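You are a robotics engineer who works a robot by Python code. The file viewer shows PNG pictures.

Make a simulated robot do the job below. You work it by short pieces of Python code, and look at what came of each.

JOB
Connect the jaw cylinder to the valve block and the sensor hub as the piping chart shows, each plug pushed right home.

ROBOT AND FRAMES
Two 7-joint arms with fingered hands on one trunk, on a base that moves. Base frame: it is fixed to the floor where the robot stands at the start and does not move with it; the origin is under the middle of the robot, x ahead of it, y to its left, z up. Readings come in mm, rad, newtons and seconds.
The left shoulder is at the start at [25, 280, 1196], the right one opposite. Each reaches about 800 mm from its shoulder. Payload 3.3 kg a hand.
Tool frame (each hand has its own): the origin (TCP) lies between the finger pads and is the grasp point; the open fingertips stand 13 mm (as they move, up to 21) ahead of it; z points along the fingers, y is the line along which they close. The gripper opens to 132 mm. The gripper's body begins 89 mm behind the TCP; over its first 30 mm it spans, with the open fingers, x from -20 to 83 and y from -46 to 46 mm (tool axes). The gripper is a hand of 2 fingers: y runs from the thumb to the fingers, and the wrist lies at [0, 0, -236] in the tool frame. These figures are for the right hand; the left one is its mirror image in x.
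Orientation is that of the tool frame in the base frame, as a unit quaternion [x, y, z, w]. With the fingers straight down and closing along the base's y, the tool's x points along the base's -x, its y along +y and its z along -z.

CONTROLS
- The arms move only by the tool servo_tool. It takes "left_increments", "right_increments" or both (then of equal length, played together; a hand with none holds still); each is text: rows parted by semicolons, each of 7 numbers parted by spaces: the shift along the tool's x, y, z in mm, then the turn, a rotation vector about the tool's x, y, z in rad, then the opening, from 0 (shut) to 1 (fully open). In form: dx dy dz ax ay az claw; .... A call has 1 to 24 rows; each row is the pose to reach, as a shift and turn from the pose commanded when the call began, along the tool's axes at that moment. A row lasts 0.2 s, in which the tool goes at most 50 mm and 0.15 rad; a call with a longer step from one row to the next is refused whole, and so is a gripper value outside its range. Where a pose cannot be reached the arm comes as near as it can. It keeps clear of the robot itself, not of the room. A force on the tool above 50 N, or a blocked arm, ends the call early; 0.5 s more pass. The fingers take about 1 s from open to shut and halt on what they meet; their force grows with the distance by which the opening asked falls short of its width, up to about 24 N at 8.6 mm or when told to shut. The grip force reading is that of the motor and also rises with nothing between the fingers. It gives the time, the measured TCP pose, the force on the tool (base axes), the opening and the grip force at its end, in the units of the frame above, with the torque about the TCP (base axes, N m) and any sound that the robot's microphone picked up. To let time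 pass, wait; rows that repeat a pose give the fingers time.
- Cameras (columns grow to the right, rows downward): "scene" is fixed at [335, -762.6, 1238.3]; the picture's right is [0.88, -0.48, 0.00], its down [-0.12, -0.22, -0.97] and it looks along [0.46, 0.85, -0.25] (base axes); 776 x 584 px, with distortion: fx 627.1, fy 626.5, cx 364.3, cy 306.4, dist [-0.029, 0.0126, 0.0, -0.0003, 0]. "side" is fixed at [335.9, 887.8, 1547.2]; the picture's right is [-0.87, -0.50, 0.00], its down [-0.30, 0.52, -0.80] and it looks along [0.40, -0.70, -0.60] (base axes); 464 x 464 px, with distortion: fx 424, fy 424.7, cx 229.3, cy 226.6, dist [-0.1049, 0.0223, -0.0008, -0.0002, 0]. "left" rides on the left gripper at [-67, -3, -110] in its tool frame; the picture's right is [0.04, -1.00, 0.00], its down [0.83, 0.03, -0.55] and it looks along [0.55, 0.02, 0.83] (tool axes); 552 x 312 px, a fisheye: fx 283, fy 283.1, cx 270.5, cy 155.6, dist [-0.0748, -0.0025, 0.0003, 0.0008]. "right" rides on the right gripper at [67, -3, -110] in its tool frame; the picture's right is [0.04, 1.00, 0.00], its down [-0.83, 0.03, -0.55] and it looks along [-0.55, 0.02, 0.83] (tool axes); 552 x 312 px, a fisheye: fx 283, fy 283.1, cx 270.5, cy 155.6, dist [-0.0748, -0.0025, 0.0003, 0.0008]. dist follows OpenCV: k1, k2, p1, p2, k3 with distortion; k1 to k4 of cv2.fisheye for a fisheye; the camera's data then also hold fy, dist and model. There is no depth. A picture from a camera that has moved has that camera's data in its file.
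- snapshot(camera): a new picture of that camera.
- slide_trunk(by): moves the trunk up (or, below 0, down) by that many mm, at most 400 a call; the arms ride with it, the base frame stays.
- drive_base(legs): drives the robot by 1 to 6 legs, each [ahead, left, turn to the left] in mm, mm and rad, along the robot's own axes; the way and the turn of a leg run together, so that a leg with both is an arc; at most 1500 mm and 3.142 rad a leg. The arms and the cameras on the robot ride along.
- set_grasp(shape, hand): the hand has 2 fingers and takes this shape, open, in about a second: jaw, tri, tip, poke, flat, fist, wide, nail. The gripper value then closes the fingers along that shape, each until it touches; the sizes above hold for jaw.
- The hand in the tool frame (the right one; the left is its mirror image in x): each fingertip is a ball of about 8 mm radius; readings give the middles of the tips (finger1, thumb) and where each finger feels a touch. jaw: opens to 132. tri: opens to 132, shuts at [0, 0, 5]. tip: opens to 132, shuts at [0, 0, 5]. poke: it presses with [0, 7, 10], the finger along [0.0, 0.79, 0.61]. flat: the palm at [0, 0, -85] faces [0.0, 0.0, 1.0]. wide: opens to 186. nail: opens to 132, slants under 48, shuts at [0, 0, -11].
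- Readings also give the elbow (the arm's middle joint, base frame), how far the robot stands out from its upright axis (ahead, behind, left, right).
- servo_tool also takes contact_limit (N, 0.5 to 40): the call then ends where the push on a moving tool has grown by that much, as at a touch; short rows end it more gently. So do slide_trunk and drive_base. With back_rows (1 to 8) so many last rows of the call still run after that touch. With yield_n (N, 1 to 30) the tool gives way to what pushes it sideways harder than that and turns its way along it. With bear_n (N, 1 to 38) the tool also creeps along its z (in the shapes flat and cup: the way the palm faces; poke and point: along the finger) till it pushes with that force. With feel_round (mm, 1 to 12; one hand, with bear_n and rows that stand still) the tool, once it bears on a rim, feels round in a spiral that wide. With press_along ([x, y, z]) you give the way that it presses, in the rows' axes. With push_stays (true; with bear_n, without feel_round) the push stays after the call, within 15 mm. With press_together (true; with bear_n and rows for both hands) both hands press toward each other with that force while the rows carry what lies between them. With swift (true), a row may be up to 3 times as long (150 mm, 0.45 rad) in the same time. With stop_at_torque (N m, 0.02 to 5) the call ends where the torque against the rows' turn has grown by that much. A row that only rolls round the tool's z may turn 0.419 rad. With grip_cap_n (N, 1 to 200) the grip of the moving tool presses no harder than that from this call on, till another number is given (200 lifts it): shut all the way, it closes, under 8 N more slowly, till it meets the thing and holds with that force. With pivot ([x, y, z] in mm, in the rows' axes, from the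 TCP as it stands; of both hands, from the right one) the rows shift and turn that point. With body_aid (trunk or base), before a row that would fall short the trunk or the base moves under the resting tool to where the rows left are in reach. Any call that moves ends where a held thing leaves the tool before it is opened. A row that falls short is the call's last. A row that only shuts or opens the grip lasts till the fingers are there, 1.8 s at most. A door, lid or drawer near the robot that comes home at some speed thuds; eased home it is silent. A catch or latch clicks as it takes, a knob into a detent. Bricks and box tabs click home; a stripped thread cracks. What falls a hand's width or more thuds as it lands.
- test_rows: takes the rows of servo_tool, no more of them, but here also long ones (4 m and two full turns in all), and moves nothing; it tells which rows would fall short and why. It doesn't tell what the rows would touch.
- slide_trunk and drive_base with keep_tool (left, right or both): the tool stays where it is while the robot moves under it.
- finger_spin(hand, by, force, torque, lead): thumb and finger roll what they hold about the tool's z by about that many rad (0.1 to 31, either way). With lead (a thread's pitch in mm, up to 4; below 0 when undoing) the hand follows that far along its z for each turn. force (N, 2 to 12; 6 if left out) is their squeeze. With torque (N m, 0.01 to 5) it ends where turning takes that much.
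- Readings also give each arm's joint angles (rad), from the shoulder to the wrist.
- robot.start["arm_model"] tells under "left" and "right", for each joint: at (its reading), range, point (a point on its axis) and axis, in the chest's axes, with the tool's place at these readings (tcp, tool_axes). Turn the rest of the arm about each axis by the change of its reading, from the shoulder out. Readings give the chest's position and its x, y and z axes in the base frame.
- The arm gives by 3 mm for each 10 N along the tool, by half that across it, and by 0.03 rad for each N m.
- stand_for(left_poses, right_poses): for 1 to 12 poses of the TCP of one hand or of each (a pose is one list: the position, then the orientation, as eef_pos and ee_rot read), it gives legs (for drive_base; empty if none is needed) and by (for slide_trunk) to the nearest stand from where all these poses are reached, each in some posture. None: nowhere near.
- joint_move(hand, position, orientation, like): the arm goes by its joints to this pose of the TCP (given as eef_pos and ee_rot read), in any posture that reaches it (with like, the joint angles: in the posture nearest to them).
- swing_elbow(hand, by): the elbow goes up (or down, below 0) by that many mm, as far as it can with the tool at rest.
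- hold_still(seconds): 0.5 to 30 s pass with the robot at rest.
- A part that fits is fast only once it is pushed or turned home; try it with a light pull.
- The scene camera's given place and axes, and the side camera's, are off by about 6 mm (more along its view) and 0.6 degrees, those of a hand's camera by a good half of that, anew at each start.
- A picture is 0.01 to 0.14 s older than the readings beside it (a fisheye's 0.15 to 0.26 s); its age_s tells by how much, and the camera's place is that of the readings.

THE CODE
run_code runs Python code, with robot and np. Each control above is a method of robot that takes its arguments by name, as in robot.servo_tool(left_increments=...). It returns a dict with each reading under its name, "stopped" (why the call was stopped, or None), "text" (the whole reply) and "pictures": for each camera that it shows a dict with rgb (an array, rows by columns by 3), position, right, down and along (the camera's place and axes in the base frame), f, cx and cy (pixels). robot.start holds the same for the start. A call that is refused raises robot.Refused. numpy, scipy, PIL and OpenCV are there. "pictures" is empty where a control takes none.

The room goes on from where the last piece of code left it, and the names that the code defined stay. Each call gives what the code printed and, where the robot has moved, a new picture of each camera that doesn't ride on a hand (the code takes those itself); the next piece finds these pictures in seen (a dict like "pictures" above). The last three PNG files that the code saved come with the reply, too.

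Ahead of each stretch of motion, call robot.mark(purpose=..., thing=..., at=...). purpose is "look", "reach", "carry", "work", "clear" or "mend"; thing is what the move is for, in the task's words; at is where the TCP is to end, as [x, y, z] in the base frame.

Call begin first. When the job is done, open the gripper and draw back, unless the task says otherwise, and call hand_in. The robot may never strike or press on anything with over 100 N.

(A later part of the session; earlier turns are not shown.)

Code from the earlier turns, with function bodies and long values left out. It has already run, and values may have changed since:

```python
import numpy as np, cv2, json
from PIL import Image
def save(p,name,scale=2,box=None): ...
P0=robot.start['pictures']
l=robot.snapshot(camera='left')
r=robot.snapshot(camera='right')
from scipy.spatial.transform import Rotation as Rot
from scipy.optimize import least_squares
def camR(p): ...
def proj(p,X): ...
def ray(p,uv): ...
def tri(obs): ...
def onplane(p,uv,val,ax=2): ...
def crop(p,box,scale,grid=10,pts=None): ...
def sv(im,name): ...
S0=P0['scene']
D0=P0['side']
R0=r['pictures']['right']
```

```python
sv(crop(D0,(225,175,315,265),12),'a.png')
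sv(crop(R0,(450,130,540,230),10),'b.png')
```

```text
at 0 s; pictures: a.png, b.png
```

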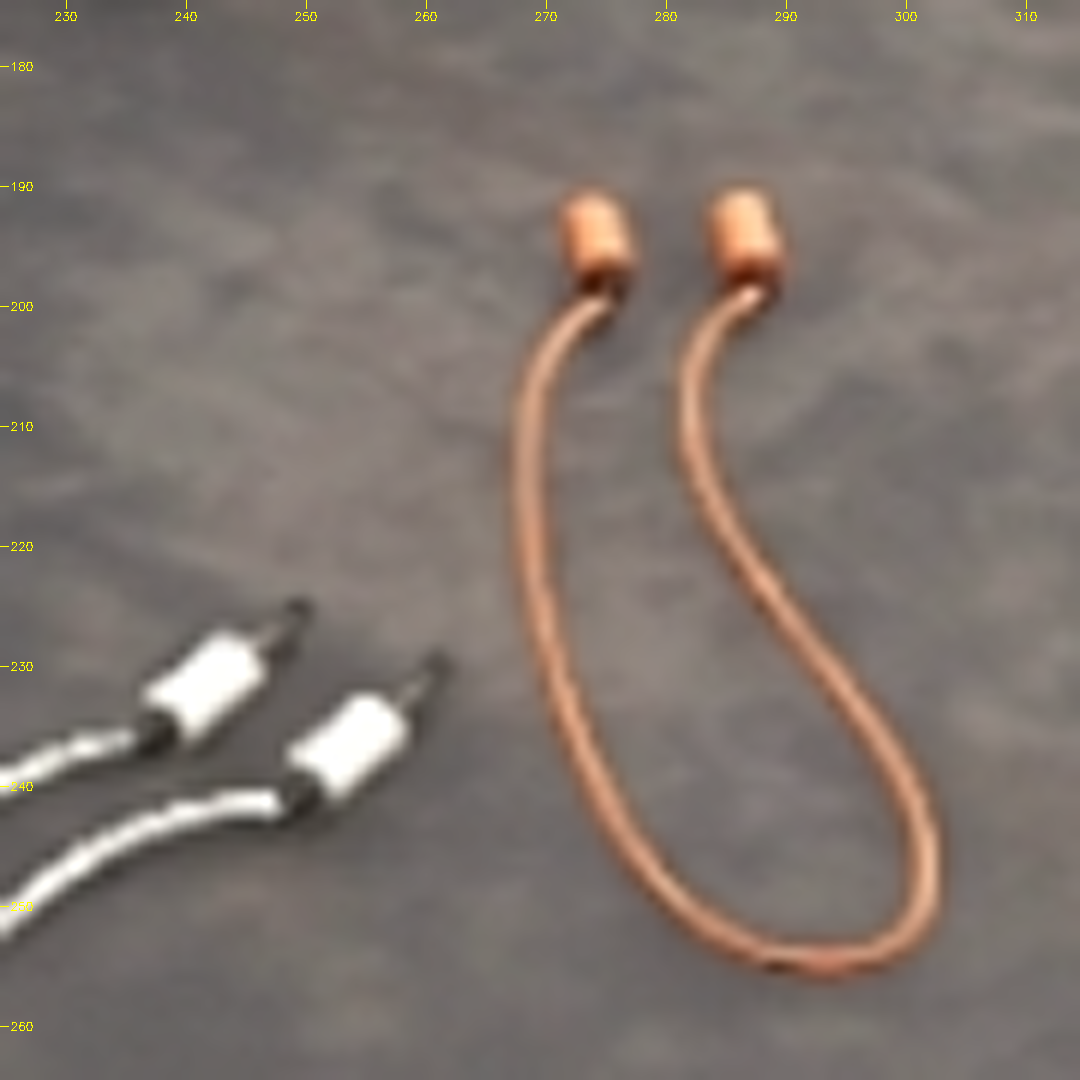

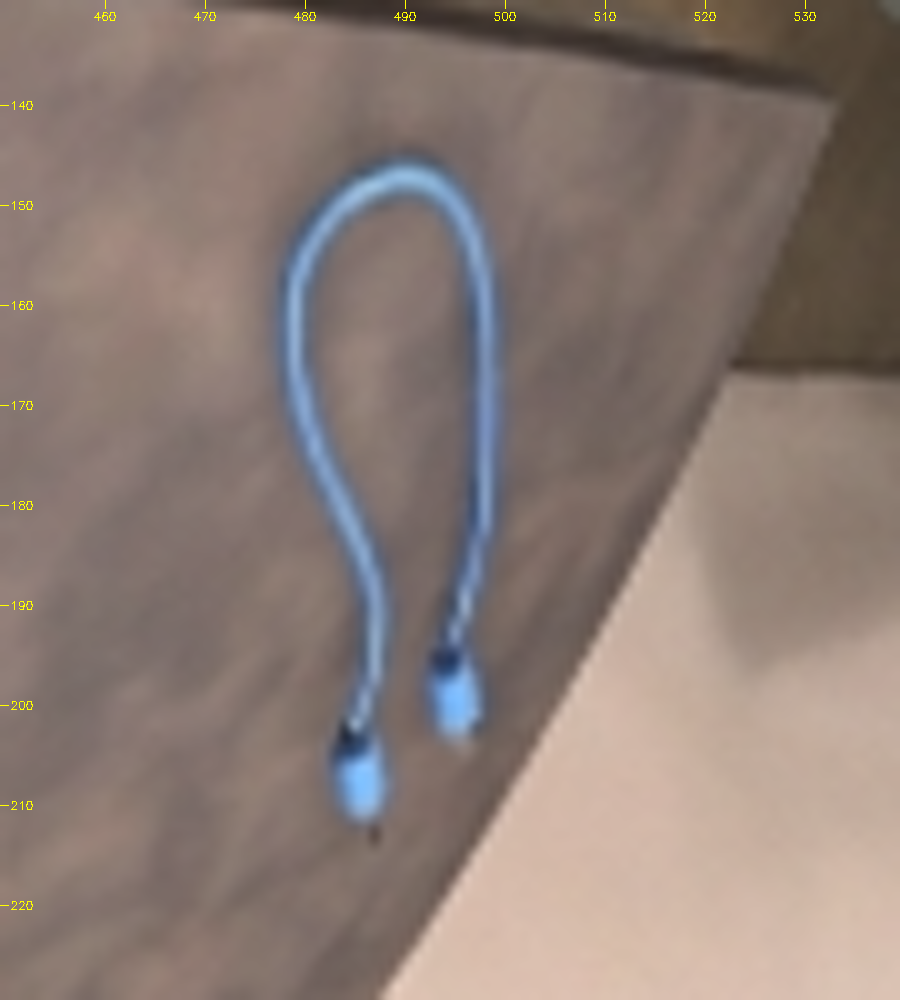

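```python
OBS={
'A':{'S':(355.3,317.3),'D':(93.0,276.2)},
'B':{'S':(366.3,322.7),'D':(107.7,263.5)},
'C':{'S':(377.8,328.3),'D':(121.3,251.8)},
'Dv':{'S':(390.3,334.5),'D':(134.3,240.8)},
'OPEN':{'S':(450.8,364.7),'D':(180.2,201.8),'R':(317.3,285.0)},
'SHUT':{'S':(472.3,375.5),'D':(191.7,192.2),'R':(294.2,285.8)},
'SENSOR':{'S':(496.0,387.2),'D':(202.5,183.0),'R':(270.3,285.7)},
'W':{'S':(598.2,438.0),'D':(234.5,156.2),'R':(190.8,280)},
'X':{'S':(629.8,453.8),'D':(241.3,150.5)},
'Y':{'S':(664.7,471.2),'D':(247.8,145.0)},
'Z':{'S':(703.8,490.7),'D':(254,139.7)},
'w1':{'S':(333.5,413.7),'D':(253.4,236.6),'R':(332.7,212.2)},
'w2':{'S':(356.2,410.3),'D':(241.5,231.6),'R':(327.2,224.5)},
'o1':{'S':(421.2,483.2),'D':(286.6,194.3),'R':(210.8,210.3)},
'o2':{'S':(432.8,469.7),'D':(274.2,194.8),'R':(222.5,221.8)},
'b1':{'S':(230.6,332.8),'D':(139.5,381.3),'R':(495,199.2)},
'b2':{'S':(246.5,334.3),'D':(136.8,364.7),'R':(485.4,207.3)},
}
CAM={'S':S0,'D':D0,'R':R0}
for k,o in OBS.items():
    X,e=tri([(CAM[c],uv) for c,uv in o.items()]); print(k,X.round(1),e)
def adj(p,d):
    q=dict(p); Rm=camR(p); 
    u,s,vt=np.linalg.svd(Rm); Rm=u@vt
    R2=Rot.from_rotvec(d[3:6]).as_matrix()@Rm
    q['position']=np.array(p['position'])+Rm.T@d[:3]; q['right'],q['down'],q['along']=R2
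    return q
names=list(OBS)
X0=np.array([tri([(CAM[c],uv) for c,uv in OBS[k].items()])[0] for k in names])
def res(v):
    cams={c:adj(CAM[c],v[6*i:6*i+6]) for i,c in enumerate('SDR')}
    X=v[18:].reshape(-1,3); out=[]
    for k,x in zip(names,X):
        for c,uv in OBS[k].items(): out+=list((proj(cams[c],x)[0]-uv)/0.3)
    for i,c in enumerate('SDR'):
        s=0.55 if c=='R' else 1
        out+=list(v[6*i:6*i+3]/(np.array([3,3,5])*s))+list(v[6*i+3:6*i+6]/(0.006*s))
    z=X[:,2]
    out+=list((z[11:]-z[11:].mean())/0.5)
    out+=list((z[:4]-z[:4].mean())/0.3)+list((z[4:7]-z[4:7].mean())/0.3)+list((z[7:11]-z[7:11].mean())/0.3)
    return np.array(out)
sol=least_squares(res,np.r_[np.zeros(18),X0.ravel()])
print(sol.cost, sol.x[:18].reshape(3,6).round(4))
PT=dict(zip(names,sol.x[18:].reshape(-1,3)))
for k in names: print(k,PT[k].round(1))
cS,cD,cR=[adj(CAM[c],sol.x[6*i:6*i+6]) for i,c in enumerate('SDR')]
```

```text
A [963.8 426.9 867.3] [6.3, 6.3]
B [964.  376.3 867.7] [6.5, 6.5]
C [964.3 326.6 868.2] [6.6, 6.6]
Dv [964.6 276.3 868.3] [6.6, 6.6]
OPEN [963.9  72.9 867.3] [4.5, 10.1, 5.8]
SHUT [964.4  13.3 867.3] [4.8, 10.0, 5.5]
SENSOR [964.8 -46.8 867.6] [4.8, 10.4, 5.8]
W [ 966.4 -250.9  867.6] [4.8, 10.8, 6.1]
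X [ 967.5 -302.1  870.5] [7.8, 7.8]
Y [ 967.8 -351.6  870.7] [8.0, 8.0]
Z [ 968.2 -401.3  871. ] [8.3, 8.3]
w1 [730.   66.2 828.7] [4.7, 7.9, 6.3]
w2 [768.7  62.2 827.7] [4.6, 8.6, 6.5]
o1 [ 736.8 -177.2  828.3] [4.3, 9.3, 5.9]
o2 [ 769.5 -155.5  827.8] [4.4, 9.5, 5.8]
b1 [716.6 570.  826. ] [2.1, 3.5, 2.6]
b2 [745.2 542.9 825.6] [2.1, 4.0, 2.7]
23.46298652545812 [[-2.4454e+00 -4.4408e+00  3.2860e-01 -1.2000e-03  1.9000e-03  4.0000e-04]
 [-4.2205e+00  5.6982e+00  6.3683e+00  4.6000e-03 -6.4000e-03  7.0000e-04]
 [-1.7087e+00 -1.1640e-01 -1.8926e+00  3.8000e-03 -3.9000e-03  4.0000e-03]]
A [956.3 432.2 868.9]
B [956.8 382.  868.9]
C [957.3 332.6 868.9]
Dv [957.8 282.6 868.9]
OPEN [959.   77.5 868.5]
SHUT [959.6  17.9 868.5]
SENSOR [960.  -42.1 868.5]
W [ 962.1 -245.7  868.1]
X [ 962.5 -295.6  868.1]
Y [ 962.9 -345.2  868.1]
Z [ 963.2 -395.   868.1]
w1 [727.6  71.5 828.5]
w2 [765.9  67.2 828. ]
o1 [ 733.6 -172.1  828.4]
o2 [ 766.  -150.5  828.2]
b1 [712.2 574.5 828.7]
b2 [740.6 547.4 828.5]
at 0 s; pictures: none, as the robot has not moved
```

```python
ZT=819.5
print('table corner',onplane(cS,(136,340),ZT), onplane(cR,(532.7,139),ZT))
for uv in [(296,583),(220,470)]: print('edge S',onplane(cS,uv,ZT))
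for uv in [(386,153),(213,462)]: print('edge D',onplane(cD,uv,ZT))
for uv in [(30,119),(276,112)]: print('edge R',onplane(cR,uv,ZT))
print('chart TL',tri([(cS,(473.5,150)),(cD,(78,82))])); print('chart TR',tri([(cS,(671,153)),(cD,(184,42.5))]))
print('chart BL',tri([(cS,(469,274)),(cD,(97,174))])); print('chart BR',tri([(cS,(650,326)),(cD,(188,119))]))
print('cyl top front L',tri([(cS,(443.5,329)),(cD,(172.5,189))]),'R',tri([(cS,(511,358)),(cD,(206.5,161.5))]))
print('cyl bot', onplane(cS,(508,420.5),960.3,0),onplane(cS,(441.5,384),958.8,0),onplane(cS,(397,360),958,0),onplane(cS,(717,537.5),963.4,0),onplane(cS,(582,463),962,0))
print('valve top',onplane(cS,(397.5,309),958,0),'hub top',onplane(cS,(733,452),963.4,0))
print('plate',tri([(cS,(518.5,330.5)),(cD,(202,148.5))]))
ZP=828.4
def pl(c,*uv): return np.array([onplane(c,u,ZP) for u in uv])
def show(n,a):
    d=a[-1]-a[0]; print(n,a[:,:2].round(1).tolist(),'len',np.linalg.norm(np.diff(a,axis=0),axis=1).round(1),'yaw',np.degrees(np.arctan2(d[1],d[0])).round(1))
show('b1',pl(cD,(151.3,378.8),(146.8,379.7),(132.2,383.0),(116.8,386.3)))
show('b2',pl(cD,(148.4,361.7),(144,362.7),(129.6,366),(115,369.3)))
show('w1',pl(cR,(343.2,213),(340,212.5),(325.3,211.1),(312.2,210)))
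show('w2',pl(cR,(337.3,225),(334.3,224.8),(320,223.7),(306.5,222.8)))
show('o1',pl(cS,(404,478.6),(411,480.2),(431.5,485.6),(438,487)))
show('o2',pl(cS,(416,465.8),(423,467.2),(442.7,471.9),(449,473.4)))
def length(c,pts): 
    a=np.array([onplane(c,u,ZT+3) for u in pts]); return np.linalg.norm(np.diff(a,axis=0),axis=1).sum().round(), a[:,:2].round().tolist()
print('blue',length(cD,[(149,362),(165,366),(185,363),(210,354),(232,350),(245,352),(251,360),(246,369),(230,377),(205,383),(178,385),(162,383),(152,379)]))
print('white',length(cD,[(236,236),(222,241),(200,253),(180,269),(167,284),(163.5,293),(167,300),(175,302.5),(186,299),(200,286),(211,266),(222,252),(236,243),(248,241)]))
print('orange',length(cD,[(275,199),(269.5,206),(268.5,218),(271,233),(277,246),(285,253),(293,254.5),(300,252),(301.8,245),(297,235),(287,221),(282,209),(283,203),(287.5,199)]))
for c,uv in [(cR,[(333,208.2),(332.6,216.2)]),(cS,[(422.7,476.6),(419.7,490.2)])]:
    a=[ray(c,u)[1] for u in uv]; X=onplane(c,np.mean(uv,0),ZP); print('dia',np.linalg.norm(a[0]-a[1])*np.linalg.norm(X-c['position']))
```

```text
table corner [519.08928704 653.63415633 819.5       ] [513.6660815  652.13344473 819.5       ]
edge S [ 526.98222733 -259.75389956  819.5       ]
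edge S [523.27053751  -3.02315235 819.5       ]
edge D [ 527.65532284 -643.94957245  819.5       ]
edge D [514.21076998 630.98088343 819.5       ]
edge R [ 528.09761259 -618.49845794  819.5       ]
edge R [520.18519465 -54.44902578 819.5       ]
chart TL (array([1109.48734913,  230.97659557, 1233.26969697]), [1.5, 1.5])
chart TR (array([1110.95866311, -195.48251765, 1232.32038247]), [0.1, 0.1])
chart BL (array([1108.89905953,  227.67142602,  990.42125396]), [1.8, 1.8])
chart BR (array([1110.13575283, -194.90572869,  988.65528651]), [0.4, 0.4])
cyl top front L (array([961.07692398, 105.83096202, 926.20165959]), [0.0, 0.0]) R (array([961.77192568, -71.07154803, 927.20157931]), [1.1, 1.1])
cyl bot [960.3        -74.03537272 824.07657736] [958.8        103.1697392  823.80738862] [958.         255.89104333 822.32655037] [ 963.4        -417.74489083  821.69482638] [ 962.         -223.61280968  821.2817264 ]
valve top [958.         256.67354889 928.1055329 ] hub top [ 963.4        -419.40063137  926.98493849]
plate (array([975.1197547 , -68.92844138, 968.39717618]), [0.9, 0.9])
b1 [[695.8, 558.5], [702.0, 564.5], [721.5, 584.5], [741.9, 605.2]] len [ 8.6 27.9 29.1] yaw 45.3
b2 [[724.7, 530.3], [730.7, 536.6], [750.3, 557.3], [770.0, 578.0]] len [ 8.8 28.5 28.6] yaw 46.4
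w1 [[730.4, 95.7], [728.8, 88.4], [724.7, 56.5], [721.9, 29.1]] len [ 7.4 32.2 27.5] yaw -97.2
w2 [[767.0, 90.9], [766.3, 84.1], [762.5, 52.0], [759.8, 22.8]] len [ 6.9 32.3 29.3] yaw -96.1
o1 [[720.3, -152.1], [726.0, -159.8], [741.5, -183.1], [746.7, -189.7]] len [ 9.5 28.   8.5] yaw -54.9
o2 [[751.8, -131.7], [757.9, -139.3], [773.6, -161.9], [778.5, -169.0]] len [ 9.7 27.6  8.6] yaw -54.3
blue (np.float64(437.0), [[726.0, 527.0], [693.0, 519.0], [663.0, 493.0], [631.0, 449.0], [598.0, 419.0], [572.0, 410.0], [553.0, 421.0], [551.0, 445.0], [570.0, 476.0], [605.0, 511.0], [647.0, 541.0], [675.0, 553.0], [697.0, 555.0]])
white (np.float64(631.0), [[773.0, 85.0], [795.0, 122.0], [819.0, 194.0], [829.0, 270.0], [826.0, 330.0], [815.0, 358.0], [795.0, 372.0], [775.0, 369.0], [759.0, 347.0], [754.0, 296.0], [768.0, 222.0], [772.0, 162.0], [758.0, 111.0], [734.0, 88.0]])
orange (np.float64(576.0), [[758.0, -137.0], [756.0, -94.0], [732.0, -36.0], [695.0, 25.0], [657.0, 68.0], [627.0, 84.0], [607.0, 79.0], [595.0, 60.0], [601.0, 31.0], [629.0, -3.0], [679.0, -50.0], [717.0, -98.0], [727.0, -129.0], [724.0, -157.0]])
dia 16.353129921849014
dia 17.084307525714905
at 0 s; pictures: none, as the robot has not moved
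```

```python
AM=robot.start['arm_model']
def fk(hand,q,full=False):
    m=AM[hand]; R=np.eye(3); t=np.zeros(3); pts=[]; axs=[]
    for i in range(7):
        a=np.array(m['axis'][i]); a=a/np.linalg.norm(a); p=np.array(m['point'][i])
        pts.append(R@p+t); axs.append(R@a)
        Ri=Rot.from_rotvec(a*(q[i]-m['at'][i])).as_matrix()
        t=R@(p-Ri@p)+t; R=R@Ri
    T=R@np.array(m['tcp'])+t; Rt=R@np.array(m['tool_axes']).T
    return (T,Rt,np.array(pts),np.array(axs)) if full else (T,Rt)
for h in ('left','right'):
    T,Rt,pts,axs=fk(h,np.zeros(7),True); print(h,T.round(),Rt.round(2).T.tolist()); print(pts.round()); print(axs.round(2))
def toolR(hand,yaw,tilt):
    # plug points along yaw; fingers lean forward by tilt from straight down; camera on top
    c,s=np.cos(tilt),np.sin(tilt)
    z=np.array([s,0,-c]); x=np.array([-c,0,-s]) if hand=='left' else np.array([c,0,s])
    return Rot.from_euler('z',yaw).as_matrix()@np.array([x,np.cross(z,x),z]).T
def pose(hand,p,yaw,tilt=45): return list(map(float,p))+list(map(float,Rot.from_matrix(toolR(hand,np.radians(yaw),np.radians(tilt))).as_quat()))
print('R orange',robot.stand_for(right_poses=[pose('right',(734,-172,830),-55),pose('right',(766,-150,830),-55),pose('right',(948,-345,868),0),pose('right',(946,-42,868),0)])['text'])
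print('L white',robot.stand_for(left_poses=[pose('left',(728,72,830),-96),pose('left',(766,67,830),-96),pose('left',(944,333,868),0),pose('left',(946,18,868),0)])['text'])
print('L blue',robot.stand_for(left_poses=[pose('left',(712,574,830),46),pose('left',(740,547,830),46),pose('left',(944,283,868),0),pose('left',(946,77,868),0)])['text'])
L0=l['pictures']['left']
sv(crop(L0,(260,20,552,312),4,grid=20),'a.png')
```

```text
left [  18.  280. -795.] [[0.0, 1.0, 0.0], [1.0, -0.0, 0.0], [0.0, 0.0, -1.0]]
[[  16.  213.    1.]
 [  16.  279.    1.]
 [  16.  279.  -86.]
 [  45.  280. -290.]
 [  17.  280. -488.]
 [  18.  280. -559.]
 [  18.  280. -614.]]
[[ 0. -1. -0.]
 [ 1. -0.  0.]
 [-0. -0.  1.]
 [-0. -1. -0.]
 [ 1. -0.  0.]
 [-0. -1. -0.]
 [-0. -0.  1.]]
right [  19. -281. -796.] [[0.0, 1.0, 0.0], [1.0, -0.0, 0.0], [0.0, 0.0, -1.0]]
[[  16. -215.    1.]
 [  16. -281.    1.]
 [  16. -281.  -87.]
 [  45. -281. -290.]
 [  17. -281. -489.]
 [  18. -281. -559.]
 [  18. -281. -614.]]
[[ 0. -1. -0.]
 [-1.  0. -0.]
 [ 0.  0. -1.]
 [-0. -1. -0.]
 [-1.  0. -0.]
 [-0. -1. -0.]
 [ 0.  0. -1.]]
R orange legs: [[300.0, 75.0, 0.0], [0.0, 0.0, 0.262]]
by: 0.0
L white legs: [[375.0, -75.0, 0.0]]
by: 0.0
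L blue legs: [[375.0, -75.0, 0.0]]
by: 0.0
at 0 s; pictures: scene, side, a.png
```

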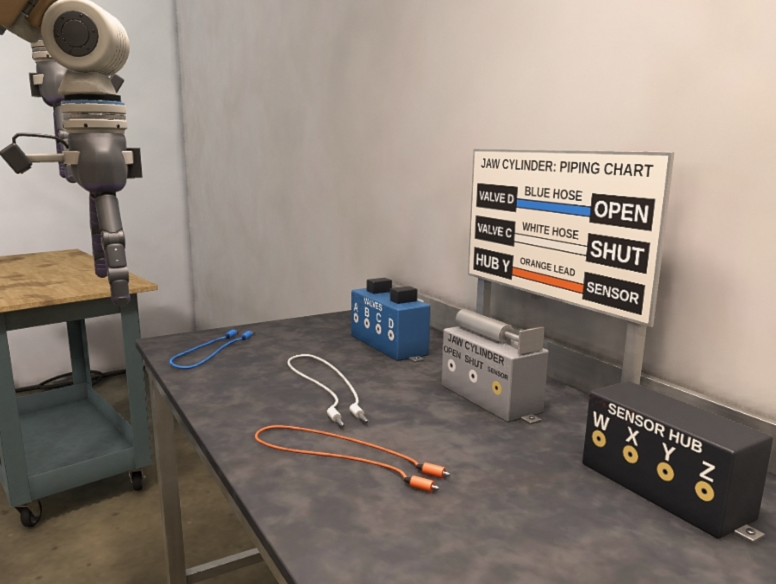

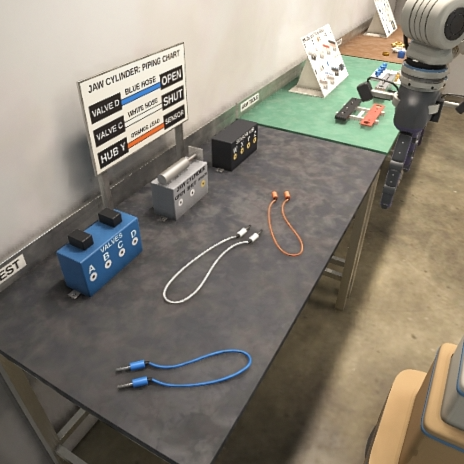

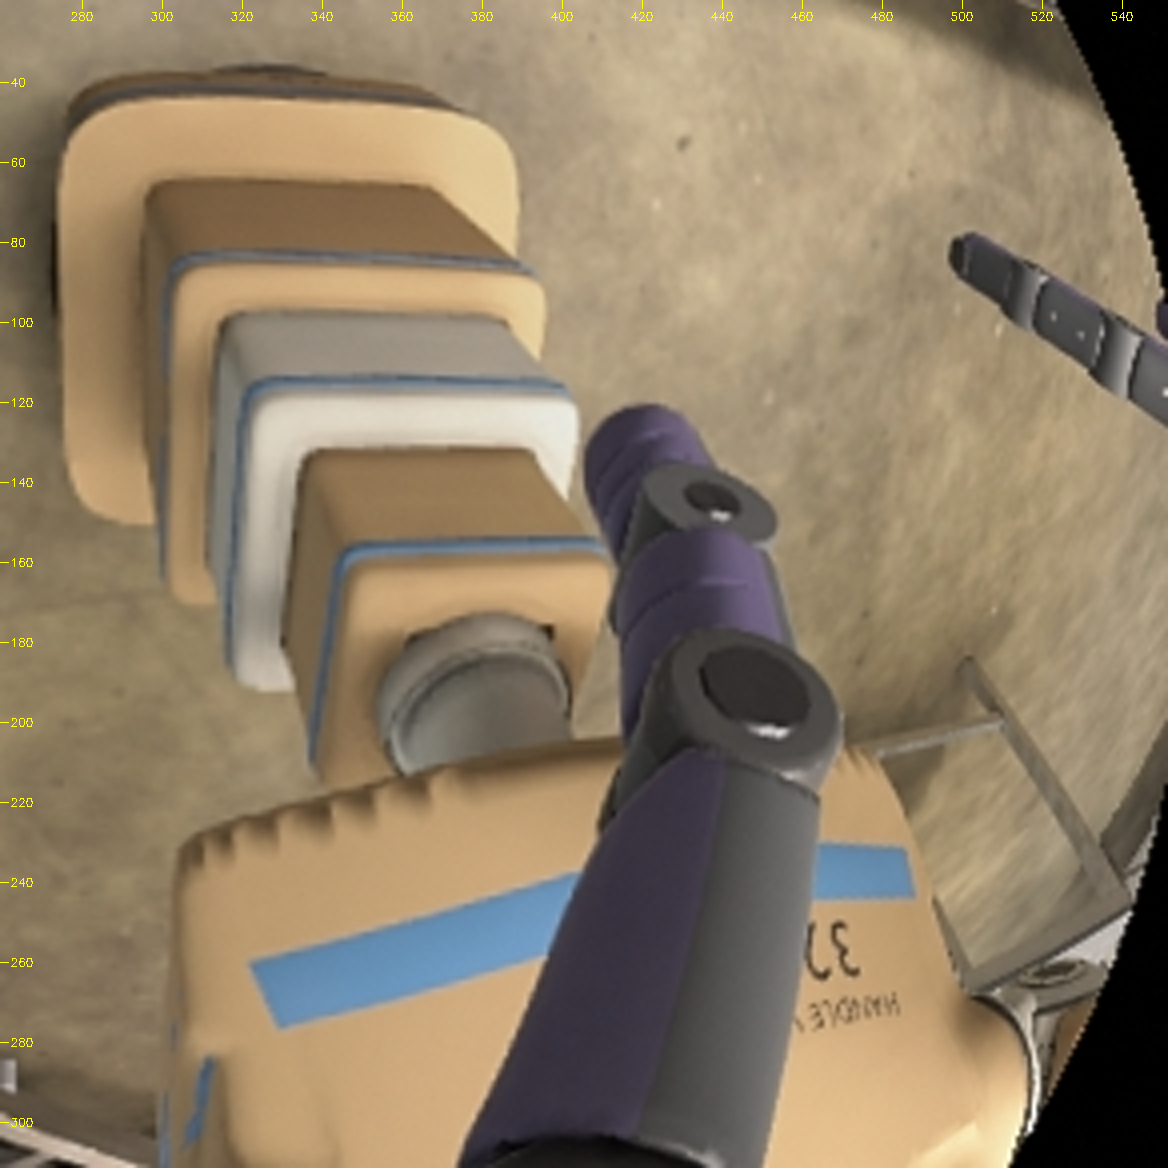

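```python
def symm(uvL,uvR):
    o,a=ray(L0,uvL); _,b=ray(L0,uvR)
    # same height, y opposite
    a=a/-a[2]; b=b/-b[2]; h=-2*o[1]/(a[1]+b[1]); return (o+h*a).round(),(o+h*b).round()
print('base',symm((275,52),(389,56)), ray(L0,(330,42)))
print('s1',symm((302,84),(395,86)))
print('s2',symm((321,115),(403,116)))
print('s3',symm((344,157),(413,155)))
print('chest',symm((304,231),(480,209)), symm((322,260),(486,231)))
def ik(hand,Tp,Rt,q0,w=1e-3,qref=None):
    m=AM[hand]; lo,hi=np.array(m['range']).T; qref=q0 if qref is None else qref
    def f(q):
        T,R=fk(hand,q); return np.r_[(T-Tp)/100,Rot.from_matrix(R@Rt.T).as_rotvec()*2,w*(q-qref)]
    s=least_squares(f,np.clip(q0,lo+1e-3,hi-1e-3),bounds=(lo,hi)); T,R=fk(hand,s.x)
    return s.x,np.linalg.norm(T-Tp),np.linalg.norm(Rot.from_matrix(R@Rt.T).as_rotvec())
Rch=np.array(robot.start['chest axes']).T
def tochest(p,R,base,dz):
    Rb=Rot.from_euler('z',base[2]).as_matrix(); c=np.array([base[0],base[1],0])+Rb@np.array([11.2,0.9,1195+dz]); Rc=Rb@Rch
    return Rc.T@(np.array(p)-c), Rc.T@R, c, Rc
def family(hand,p,yaw,tilt,base,dz,n=12,seed=0):
    Tp,Rt,c,Rc=tochest(p,toolR(hand,np.radians(yaw),np.radians(tilt)),base,dz)
    lo,hi=np.array(AM[hand]['range']).T; rng=np.random.default_rng(seed); best=None
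    for i in range(n):
        q0=lo+(hi-lo)*rng.uniform(.15,.85,7)
        q,e,er=ik(hand,Tp,Rt,q0,w=0.02,qref=(lo+hi)/2)
        mar=np.min(np.minimum(q-lo,hi-q)); sc=e+100*er-5*mar
        if best is None or sc<best[0]: best=(sc,q.round(2).tolist(),round(e,1),round(er,3),round(mar,2),(c+Rc@fk(hand,q,True)[2][3]).round().tolist())
    return best[1:]
tasks=[('right',(734,-172,830),-55),('right',(948,-345,868),0),('right',(946,-42,868),0),('left',(728,72,830),-96),('left',(944,333,868),0),('left',(946,18,868),0),('left',(712,574,830),46)]
for base,dz in [((320,0,0),-50),((320,0,0),-130)]:
    print(base,dz)
    for h,p,yaw in tasks: print('  ',h,p,yaw,family(h,p,yaw,45,base,dz,5))
```

```text
base (array([217., 244., 205.]), array([ 214., -244.,  205.])) (array([ 461.5,  252. , 1317.8]), array([-0.17500837, -0.19922632, -0.96423176]))
s1 (array([165., 163., 464.]), array([ 165., -163.,  464.]))
s2 (array([131., 127., 625.]), array([ 128., -127.,  625.]))
s3 (array([ 97.,  95., 784.]), array([ 95., -95., 784.]))
chest (array([ 83., 208., 991.]), array([  81., -208.,  991.])) (array([  85.,  184., 1058.]), array([  83., -184., 1058.]))
(320, 0, 0) -50
   right (734, -172, 830) -55 ([-0.01, -0.4, -0.67, 1.85, 1.47, -0.37, 1.2], np.float64(38.3), np.float64(0.373), np.float64(0.0), [361.0, -150.0, 884.0])
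   right (948, -345, 868) 0 ([0.77, -0.2, 0.37, 1.43, 0.61, -1.27, 0.6], np.float64(0.0), np.float64(0.0), np.float64(0.2), [561.0, -232.0, 952.0])
   right (946, -42, 868) 0 ([1.58, -0.13, -1.82, 0.91, -0.95, -0.53, -2.17], np.float64(0.1), np.float64(0.0), np.float64(0.27), [632.0, -215.0, 1135.0])
   left (728, 72, 830) -96 ([0.97, 0.42, -0.76, 1.39, -1.47, -0.02, 2.15], np.float64(0.0), np.float64(0.0), np.float64(0.0), [580.0, 382.0, 1001.0])
   left (944, 333, 868) 0 ([0.74, -0.21, 0.32, 1.46, 0.64, -1.27, 0.61], np.float64(0.0), np.float64(0.0), np.float64(0.19), [556.0, 229.0, 947.0])
   left (946, 18, 868) 0 ([1.57, -0.23, -1.83, 0.76, -0.94, -0.5, -2.2], np.float64(0.1), np.float64(0.001), np.float64(0.17), [623.0, 186.0, 1131.0])
   left (712, 574, 830) 46 ([0.59, 1.36, -0.77, 2.0, -1.18, -0.99, -1.97], np.float64(0.0), np.float64(0.0), np.float64(0.28), [407.0, 561.0, 1089.0])
(320, 0, 0) -130
   right (734, -172, 830) -55 ([0.86, 0.4, -1.23, 2.04, 0.44, -2.01, 3.0], np.float64(61.9), np.float64(0.384), np.float64(0.0), [560.0, -369.0, 886.0])
   right (948, -345, 868) 0 ([0.86, -0.03, 0.1, 1.49, 0.74, -1.52, 0.73], np.float64(0.0), np.float64(0.0), np.float64(0.37), [581.0, -275.0, 890.0])
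   right (946, -42, 868) 0 ([1.74, -0.12, -1.71, 0.94, -1.12, -0.48, -2.14], np.float64(0.1), np.float64(0.0), np.float64(0.28), [630.0, -217.0, 1102.0])
   left (728, 72, 830) -96 ([1.18, 0.49, -0.86, 1.54, -1.47, 0.15, 2.4], np.float64(0.0), np.float64(0.0), np.float64(0.0), [598.0, 399.0, 975.0])
   left (944, 333, 868) 0 ([0.84, -0.02, 0.04, 1.52, 0.75, -1.54, 0.77], np.float64(0.0), np.float64(0.0), np.float64(0.38), [578.0, 275.0, 886.0])
   left (946, 18, 868) 0 ([1.74, -0.22, -1.74, 0.8, -1.11, -0.43, -2.16], np.float64(0.1), np.float64(0.001), np.float64(0.18), [622.0, 188.0, 1100.0])
   left (712, 574, 830) 46 ([-0.51, 2.29, -0.05, 2.16, -0.76, -0.62, -1.47], np.float64(0.0), np.float64(0.0), np.float64(0.28), [468.0, 501.0, 1214.0])
at 0 s; pictures: none, as the robot has not moved
```

```python
import time
def rodr(a,t):
    K=np.array([[0,-a[2],a[1]],[a[2],0,-a[0]],[-a[1],a[0],0]]); return np.eye(3)+np.sin(t)*K+(1-np.cos(t))*K@K
MD={h:(np.array([np.array(a)/np.linalg.norm(a) for a in AM[h]['axis']]),np.array(AM[h]['point']),np.array(AM[h]['at']),np.array(AM[h]['tcp']),np.array(AM[h]['tool_axes']).T,np.array(AM[h]['range']).T) for h in AM}
def fkb(hand,Q):
    ax,pt,at,tcp,TA,_=MD[hand]; n=len(Q); R=np.tile(np.eye(3),(n,1,1)); t=np.zeros((n,3)); P=[];A=[]
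    for i in range(7):
        a=ax[i]; K=np.array([[0,-a[2],a[1]],[a[2],0,-a[0]],[-a[1],a[0],0]]); d=(Q[:,i]-at[i])[:,None,None]
        P.append(R@pt[i]+t); A.append(R@a)
        Ri=np.eye(3)+np.sin(d)*K+(1-np.cos(d))*(K@K)
        t=np.einsum('nij,nj->ni',R,pt[i]-Ri@pt[i])+t; R=R@Ri
    return R@tcp+t,R@TA,np.stack(P,1),np.stack(A,1)
def ikb(hand,Tp,Rt,Q,it=60,gain=0.03):
    lo,hi=MD[hand][5]; Q=Q.copy()
    for k in range(it):
        T,R,P,A=fkb(hand,Q)
        e=np.concatenate([(Tp-T)/300,Rot.from_matrix(Rt@R.transpose(0,2,1)).as_rotvec()],1)
        J=np.concatenate([np.cross(A,T[:,None]-P)/300,A],2).transpose(0,2,1)
        Jp=J.transpose(0,2,1)@np.linalg.inv(J@J.transpose(0,2,1)+1e-3*np.eye(6))
        dq=np.einsum('nij,nj->ni',Jp,e)
        if k<it-8:
            g=gain*(np.exp(-(Q-lo)*5)-np.exp(-(hi-Q)*5))*8
            dq+=g-np.einsum('nij,nj->ni',Jp,np.einsum('nij,nj->ni',J,g))
        s=np.maximum(1,np.abs(dq).max(1)/0.4)[:,None]
        Q=np.clip(Q+dq/s,lo,hi)
    T,R,P,A=fkb(hand,Q)
    err=np.linalg.norm(Tp-T,axis=1)+200*np.linalg.norm(Rot.from_matrix(Rt@R.transpose(0,2,1)).as_rotvec(),axis=1)
    return Q,err,P
SEEDS=np.array([[1.6,0.2,-1.5,1.2,-1.0,-0.5,-2.0],[0.8,0.2,0,1.4,0.5,-1.2,0.6],[1.0,0.6,-0.8,1.5,-0.5,-1.0,-1.0],[0.6,0.3,-0.6,1.6,-1.2,0,2.2],[0.5,0.3,-0.4,1.6,1.0,-0.6,1.0],[0.6,1.3,-0.8,2,-1.1,-1,-2]])
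def evalstand(hand,tl,stands,tilt=45):
    Ts=[];Rs=[];C=[]
    for b in stands:
        for p,yaw in tl:
            Tp,Rt,c,Rc=tochest(p,toolR(hand,np.radians(yaw),np.radians(tilt)),b[:3],b[3])
            for s in SEEDS: Ts.append(Tp);Rs.append(Rt);C.append(c[2])
    Q,err,P=ikb(hand,np.array(Ts),np.array(Rs),np.tile(SEEDS,(len(stands)*len(tl),1)))
    lo,hi=MD[hand][5]; M=np.minimum(Q-lo,hi-Q); M[:,3]=np.minimum(M[:,3],Q[:,3]-0.35)
    mar=M.min(1)-err/50-np.maximum(0,920-(P[:,3,2]+np.array(C)))/100
    mar=mar.reshape(len(stands),len(tl),len(SEEDS)); Q=Q.reshape(len(stands),len(tl),len(SEEDS),7)
    i=mar.argmax(2); return mar.max(2), np.take_along_axis(Q,i[:,:,None,None],2)[:,:,0]
TO=[((734,-172,830),-55),((766,-150,830),-55),((948,-345,868),0),((946,-42,868),0)]
TW=[((728,72,830),-96),((766,67,830),-96),((944,333,868),0),((946,18,868),0)]
TB=[((712,574,830),46),((740,547,830),46),((944,283,868),0),((946,77,868),0)]
t0=time.time()
stands=[(x,y,h,dz) for x in (290,340,385) for y in (-300,-200,-100,0,100,200) for h in (-0.3,0,0.3) for dz in (0,-70,-140)]
RES={}
for n,h,tl in [('RO','right',TO),('LO','left',TO),('LW','left',TW),('LB','left',TB)]:
    m,Q=evalstand(h,tl,stands); RES[n]=(m,Q); o=np.argsort(-m.min(1))[:6]
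    print(n,time.time()-t0)
    for i in o: print('  ',stands[i],m[i].round(2))
    print(Q[o[0]].round(2))
```

```text
RO 5.8306145668029785
   (385, 200, -0.3, -140) [0.19 0.18 0.48 0.56]
   (385, 100, 0, -140) [0.17 0.15 0.33 0.4 ]
   (340, 0, 0.3, -140) [0.17 0.15 0.33 0.31]
   (340, 100, 0, -140) [0.17 0.15 0.32 0.42]
   (385, 200, -0.3, -70) [0.13 0.14 0.43 0.59]
   (290, 100, 0, -140) [0.15 0.12 0.51 0.46]
[[ 2.22 -0.08 -2.36  2.09 -1.28 -0.18 -0.48]
 [ 2.18 -0.14 -2.34  1.91 -1.28 -0.12 -0.59]
 [ 1.16  0.08  0.51  0.89 -0.31 -1.34  1.16]
 [ 1.84  0.18 -1.83  1.37 -0.91 -0.34 -2.28]]
LO 11.627408981323242
   (290, -300, -0.3, 0) [0.32 0.38 0.43 0.7 ]
   (340, -300, -0.3, 0) [0.19 0.3  0.45 0.62]
   (385, -200, -0.3, 0) [0.14 0.2  0.16 0.5 ]
   (385, -300, 0, 0) [0.31 0.35 0.12 0.64]
   (340, -200, -0.3, 0) [0.26 0.26 0.08 0.64]
   (340, -200, -0.3, -70) [0.08 0.1  0.13 0.35]
[[ 0.01  0.89 -0.21  2.15 -0.9  -0.5   2.68]
 [ 0.06  0.89 -0.15  2.02 -0.95 -0.4   2.62]
 [ 1.33  0.03 -1.46  0.83 -0.88 -0.9  -2.41]
 [ 0.36  0.35  0.16  1.67 -0.55 -1.23  2.3 ]]
LW 17.331700325012207
   (340, -100, 0, 0) [0.54 0.55 0.6  0.6 ]
   (340, -200, 0, 0) [0.53 0.56 0.65 0.64]
   (290, 0, -0.3, 0) [0.53 0.53 0.63 0.56]
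   (290, -100, -0.3, 0) [0.51 0.51 0.63 0.68]
   (290, -100, 0, -70) [0.54 0.56 0.54 0.51]
   (290, -200, 0, -70) [0.53 0.52 0.51 0.63]
[[ 1.19  0.82 -1.48  1.51 -0.93  0.41  2.15]
 [ 1.28  0.69 -1.59  1.29 -0.91  0.53  2.11]
 [ 0.6   0.53  0.02  1.29 -0.86 -0.86  2.39]
 [ 1.38  0.2  -1.62  1.25 -0.86 -0.8  -2.38]]
LB 22.51861047744751
   (290, -200, -0.3, 0) [0.9  0.93 0.65 0.7 ]
   (340, -100, 0, 0) [0.7  0.7  0.65 0.68]
   (290, -100, 0, -70) [0.63 0.61 0.6  0.61]
   (340, -200, 0, 0) [0.91 0.85 0.6  0.66]
   (290, -200, 0, -70) [0.82 0.81 0.62 0.6 ]
   (290, -100, 0, 0) [0.71 0.71 0.7  0.6 ]
[[ 0.52  0.51  1.66  1.28  0.08 -1.1   0.75]
 [-0.05  0.58  1.25  1.3  -0.54 -0.95  2.07]
 [ 0.57  0.37  1.06  1.29 -0.81 -1.2   1.57]
 [ 0.36  0.35  0.24  1.66 -0.63 -1.21  2.3 ]]
at 0 s; pictures: none, as the robot has not moved
```

```python
SU=np.array([[1.6,0.2,-1.5,1.2,-1.0,-0.5,-2.0],[2.2,0,-2.3,2,-1.2,-0.2,-0.5],[0.6,1.3,-0.8,2,-1.1,-1,-2]])
SDn=np.array([[0.8,0.2,0,1.4,0.5,-1.2,0.9],[0.6,0.5,0,1.3,-0.8,-0.8,2.3],[1.1,0.7,-1.3,1.5,-0.9,0.4,2.1]])
def evalfam(hand,tl,stands,fam,tilt):
    S=SU if fam=='up' else SDn; Ts=[];Rs=[];C=[]
    for b in stands:
        for p,yaw in tl:
            Tp,Rt,c,Rc=tochest(p,toolR(hand,np.radians(yaw),np.radians(tilt)),b[:3],b[3])
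            for s in S: Ts.append(Tp);Rs.append(Rt);C.append(c[2])
    Q,err,P=ikb(hand,np.array(Ts),np.array(Rs),np.tile(S,(len(stands)*len(tl),1)),it=50)
    lo,hi=MD[hand][5]; M=np.minimum(Q-lo,hi-Q); M[:,3]=np.minimum(M[:,3],Q[:,3]-0.35)
    mar=M.min(1)-err/50-np.maximum(0,920-(P[:,3,2]+np.array(C)))/100
    mar-= (Q[:,6]>0.3 if fam=='up' else Q[:,6]<-0.3)*3
    mar=mar.reshape(len(stands),len(tl),len(S)); Q=Q.reshape(len(stands),len(tl),len(S),7)
    i=mar.argmax(2); return mar.max(2), np.take_along_axis(Q,i[:,:,None,None],2)[:,:,0]
t0=time.time()
stands=[(x,y,h,dz) for x in (240,290,340,385) for y in (-300,-200,-100,0,100,200,300) for h in (-0.3,0,0.3) for dz in (0,-80,-160)]
for n,h,tl,fam in [('RO','right',TO[1:],'up'),('RO','right',TO[1:],'down'),('LO','left',TO[1:],'down'),('LWB','left',TW[1:]+TB[1:],'down')]:
  for tilt in (45,55):
    m,Q=evalfam(h,tl,stands,fam,tilt); RES[n,fam,tilt]=(m,Q); o=np.argsort(-m.min(1))[:4]
    print(n,fam,tilt,round(time.time()-t0))
    for i in o: print('  ',stands[i],m[i].round(2))
    print(Q[o[0]].round(2))
```

```text
RO up 45 3
   (385, 200, -0.3, -160) [0.2  0.27 0.55]
   (385, 100, 0, -160) [0.17 0.37 0.41]
   (340, 100, 0, -160) [0.16 0.35 0.45]
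   (340, 0, 0.3, -160) [0.16 0.32 0.31]
[[ 2.24 -0.13 -2.33  1.92 -1.27 -0.07 -0.61]
 [ 1.91  0.53 -2.26  0.86 -0.48  0.38 -2.74]
 [ 1.96  0.15 -1.96  1.39 -0.85 -0.23 -2.18]]
RO up 55 5
   (240, 100, 0, 0) [0.19 0.29 0.36]
   (385, 300, 0, 0) [0.17 0.23 0.26]
   (340, 300, 0.3, 0) [0.19 0.3  0.13]
   (290, 200, 0, 0) [0.12 0.31 0.51]
[[ 0.94  0.01 -0.97  0.94 -1.23 -1.82 -1.84]
 [ 1.41  0.56 -2.17  0.64 -0.06  0.05 -2.64]
 [ 1.4   0.03 -1.97  0.71 -0.42 -0.47 -2.51]]
RO down 45 8
   (385, 300, 0, 0) [0.16 0.37 0.63]
   (290, 200, 0, 0) [0.12 0.12 0.62]
   (340, 100, -0.3, 0) [0.11 0.27 0.16]
   (385, 200, -0.3, 0) [0.11 0.25 0.46]
[[ 0.83  0.99 -1.67  2.07  1.03 -1.8   2.84]
 [ 0.95  0.45  1.1   0.72 -0.2  -1.18  0.61]
 [ 0.41  0.24  0.16  1.68 -0.83 -1.19  2.31]]
RO down 55 11
   (240, 100, 0, 0) [0.17 0.28 0.41]
   (385, 300, 0, 0) [0.11 0.41 0.74]
   (240, 200, 0.3, 0) [0.09 0.48 0.8 ]
   (340, 100, -0.3, 0) [0.08 0.39 0.25]
[[ 0.96  0.06 -1.65  1.02  1.08 -1.83  2.66]
 [ 0.96  0.14  0.67  0.63 -0.16 -0.69  1.  ]
 [ 0.96  0.01 -0.83  0.77  0.01 -0.75  2.39]]
LO down 45 14
   (290, -300, -0.3, 0) [0.38 0.39 0.71]
   (340, -300, -0.3, 0) [0.3  0.46 0.62]
   (240, -300, -0.3, 0) [0.44 0.22 0.74]
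   (385, -300, -0.3, 0) [0.16 0.46 0.37]
[[ 0.06  0.89 -0.14  2.02 -0.96 -0.4   2.62]
 [ 0.9  -0.01 -0.85  1.02  0.22 -1.26  2.42]
 [ 0.36  0.35  0.16  1.67 -0.54 -1.23  2.29]]
LO down 55 17
   (290, -300, -0.3, 0) [0.53 0.43 0.76]
   (340, -300, -0.3, 0) [0.37 0.5  0.55]
   (240, -300, -0.3, -80) [0.33 0.4  0.51]
   (240, -300, -0.3, 0) [0.58 0.32 0.8 ]
[[-0.15  0.74  0.07  1.98 -0.85 -0.27  2.34]
 [ 0.87  0.03 -1.08  1.06  0.48 -1.17  2.41]
 [ 0.22  0.48 -0.04  1.75 -0.15 -1.01  2.23]]
LWB down 45 21
   (240, -100, -0.3, 0) [0.59 0.66 0.67 0.7  0.71 0.73]
   (340, -200, 0, 0) [0.57 0.56 0.63 0.71 0.58 0.65]
   (290, -200, -0.3, 0) [0.54 0.69 0.71 0.84 0.58 0.71]
   (290, -200, 0, -80) [0.52 0.53 0.54 0.77 0.54 0.61]
[[ 1.27  0.94 -1.6   1.15 -0.87  0.66  2.08]
 [ 0.51  0.68  0.35  1.12 -0.81 -0.82  2.25]
 [ 0.7   0.27 -0.42  1.3  -0.06 -1.19  2.28]
 [-0.09  0.5   0.88  1.58 -0.36 -1.1   2.3 ]
 [ 0.5   0.58  0.32  1.26 -0.76 -0.94  2.27]
 [ 0.61  0.34 -0.23  1.38 -0.22 -1.18  2.27]]
LWB down 55 26
   (290, -100, -0.3, 0) [0.69 0.67 0.79 0.73 0.68 0.81]
   (385, -100, 0, 0) [0.65 0.69 0.66 0.64 0.71 0.75]
   (240, -100, -0.3, 0) [0.63 0.76 0.73 0.73 0.75 0.8 ]
   (290, -200, -0.3, 0) [0.63 0.69 0.77 0.75 0.69 0.76]
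[[ 0.99  1.09 -1.36  1.34 -0.77  0.7   2.06]
 [ 0.11  0.63  0.49  1.52 -0.7  -0.68  2.33]
 [ 0.54  0.43 -0.74  1.61  0.41 -1.17  2.21]
 [-0.37  0.38  0.84  1.78 -0.09 -0.89  2.27]
 [ 0.13  0.55  0.4   1.63 -0.62 -0.8   2.32]
 [ 0.38  0.48 -0.46  1.7   0.22 -1.11  2.2 ]]
at 0 s; pictures: none, as the robot has not moved
```

```python
def toolR(hand,yaw,tilt):
    # plug points along yaw; fingers lean forward by tilt from straight down; camera behind the plug
    c,s=np.cos(tilt),np.sin(tilt)
    z=np.array([s,0,-c]); x=np.array([c,0,s]) if hand=='left' else np.array([-c,0,-s])
    return Rot.from_euler('z',yaw).as_matrix()@np.array([x,np.cross(z,x),z]).T
SN=np.array([[1.6,0.2,-1.5,1.2,-1.0,-0.5,1.0],[2.2,0,-2.3,1.5,-1.2,0.3,1.5],[0.6,0.5,0,1.3,-0.8,-0.8,-0.8],[0.8,0.2,0,1.4,0.5,-1.4,-2.0]])
def evalN(hand,tl,stands,tilt,S=SN):
    Ts=[];Rs=[];C=[]
    for b in stands:
        for p,yaw in tl:
            Tp,Rt,c,Rc=tochest(p,toolR(hand,np.radians(yaw),np.radians(tilt)),b[:3],b[3])
            for s in S: Ts.append(Tp);Rs.append(Rt);C.append(c[2])
    Q,err,P=ikb(hand,np.array(Ts),np.array(Rs),np.tile(S,(len(stands)*len(tl),1)),it=50)
    lo,hi=MD[hand][5]; M=np.minimum(Q-lo,hi-Q); M[:,3]=np.minimum(M[:,3],Q[:,3]-0.35)
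    mar=M.min(1)-err/50-np.maximum(0,920-(P[:,3,2]+np.array(C)))/100
    mar=mar.reshape(len(stands),len(tl),len(S)); Q=Q.reshape(len(stands),len(tl),len(S),7)
    i=mar.argmax(2); return mar.max(2), np.take_along_axis(Q,i[:,:,None,None],2)[:,:,0]
t0=time.time()
stands=[(x,y,h,dz) for x in (290,340,385) for y in (-300,-200,-100,0,100,200) for h in (-0.3,0,0.3) for dz in (80,0,-80,-160)]
for tilt in (20,30):
  for n,h,tl in [('RO','right',TO[1:]),('LO','left',TO[1:]),('LWB','left',TW[1:]+TB[1:])]:
    m,Q=evalN(h,tl,stands,tilt); RES[n,tilt]=(m,Q); o=np.argsort(-m.min(1))[:4]
    print(n,tilt,round(time.time()-t0))
    for i in o: print('  ',stands[i],m[i].round(2))
    print(Q[o[0]].round(2))
  for a in ('RO','LO'):
    mm=np.minimum(RES[a,tilt][0].min(1),RES['LWB',tilt][0].min(1)); o=np.argsort(-mm)[:3]; print('ALL',a,[(stands[i],mm[i].round(2)) for i in o])
```

```text
RO 20 2
   (340, 200, 0.3, 80) [0.29 0.43 0.57]
   (385, 100, 0, -160) [0.29 0.29 0.37]
   (385, 100, 0, -80) [0.28 0.39 0.4 ]
   (290, 100, 0.3, 80) [0.28 0.45 0.56]
[[ 1.45  0.99 -2.11  1.92 -1.17 -0.58  2.21]
 [ 0.71  0.57  0.88  0.78 -0.02 -1.35 -2.27]
 [ 1.5   0.78 -1.95  1.35 -0.9  -0.24  0.86]]
LO 20 5
   (385, -300, -0.3, 80) [0.42 0.31 0.55]
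   (340, -300, -0.3, 0) [0.37 0.27 0.43]
   (340, -300, -0.3, 80) [0.56 0.22 0.58]
   (340, -300, -0.3, -80) [0.23 0.22 0.32]
[[ 0.7   0.98 -1.17  2.1  -1.05 -0.66  0.08]
 [ 0.83 -0.09 -0.52  0.95 -0.52 -1.43 -0.27]
 [ 1.51  0.92 -1.95  1.61 -0.92 -0.36  0.94]]
LWB 20 9
   (340, -100, -0.3, 80) [0.65 0.65 0.53 0.77 0.65 0.53]
   (385, -200, -0.3, 80) [0.64 0.69 0.52 0.62 0.67 0.57]
   (290, -100, -0.3, 80) [0.65 0.54 0.51 0.82 0.61 0.6 ]
   (385, -100, -0.3, 80) [0.59 0.66 0.47 0.67 0.66 0.5 ]
[[ 1.3   0.96 -1.84  1.74 -0.81 -0.03 -0.68]
 [ 1.44  1.14 -1.91  1.16 -0.77 -0.    0.38]
 [ 0.66  0.15 -0.09  1.22 -0.8  -1.48 -0.45]
 [ 0.92  1.64 -1.79  1.39 -0.48 -0.1   0.94]
 [ 1.46  1.08 -1.92  1.27 -0.8  -0.1   0.51]
 [ 1.52  0.6  -1.97  1.29 -0.94 -0.24  1.  ]]
ALL RO [((385, 0, 0, 0), np.float64(0.1)), ((385, 0, 0, 80), np.float64(0.06)), ((385, 0, 0, -80), np.float64(0.05))]
ALL LO [((385, -200, -0.3, -80), np.float64(0.0)), ((385, -300, -0.3, -160), np.float64(-0.08)), ((385, -300, -0.3, -80), np.float64(-0.13))]
RO 30 12
   (340, 200, 0.3, 80) [0.3  0.65 0.65]
   (385, 200, 0.3, 80) [0.29 0.88 0.65]
   (385, 200, 0, 80) [0.28 0.48 0.64]
   (340, 100, 0, -160) [0.24 0.42 0.4 ]
[[-0.15  0.52 -0.08  2.01 -0.22 -1.71  0.11]
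 [ 0.62  0.44  1.11  1.   -0.17 -1.3  -2.29]
 [ 1.43  0.88 -1.91  1.54 -0.76 -0.51  0.86]]
LO 30 14
   (385, -300, -0.3, 80) [0.39 0.4  0.65]
   (340, -300, -0.3, 80) [0.51 0.36 0.66]
   (290, -300, -0.3, 0) [0.49 0.31 0.56]
   (340, -300, -0.3, 0) [0.3  0.35 0.51]
[[ 0.03  0.9  -0.45  2.13 -0.93 -0.7  -0.41]
 [ 0.74  0.   -0.76  1.17 -0.24 -1.41 -0.33]
 [ 1.41  1.   -1.91  1.77 -0.77 -0.63  0.9 ]]
LWB 30 18
   (290, -100, -0.3, 80) [0.73 0.7  0.65 0.8  0.8  0.73]
   (340, -200, -0.3, 80) [0.77 0.68 0.65 0.69 0.88 0.68]
   (340, -100, -0.3, 80) [0.76 0.87 0.63 0.71 0.82 0.66]
   (385, -200, -0.3, 80) [0.75 0.9  0.62 0.67 0.92 0.66]
[[ 1.27  0.94 -1.84  1.43 -0.69  0.29 -0.86]
 [ 1.23  1.1  -1.65  1.05 -0.63 -0.08  0.26]
 [ 0.69  0.25 -0.35  1.15 -0.47 -1.24 -0.56]
 [ 0.89  1.55 -1.77  1.38 -0.39 -0.3   0.97]
 [ 1.25  1.06 -1.65  1.16 -0.66 -0.21  0.36]
 [ 0.62  0.33 -0.19  1.23 -0.6  -1.22 -0.57]]
ALL RO [((340, 0, 0, 0), np.float64(0.12)), ((385, 0, 0, 0), np.float64(0.12)), ((340, 0, 0, -80), np.float64(0.11))]
ALL LO [((385, -300, -0.3, 0), np.float64(0.13)), ((340, -300, -0.3, -80), np.float64(0.1)), ((385, -200, -0.3, 0), np.float64(0.1))]
at 0 s; pictures: none, as the robot has not moved
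```

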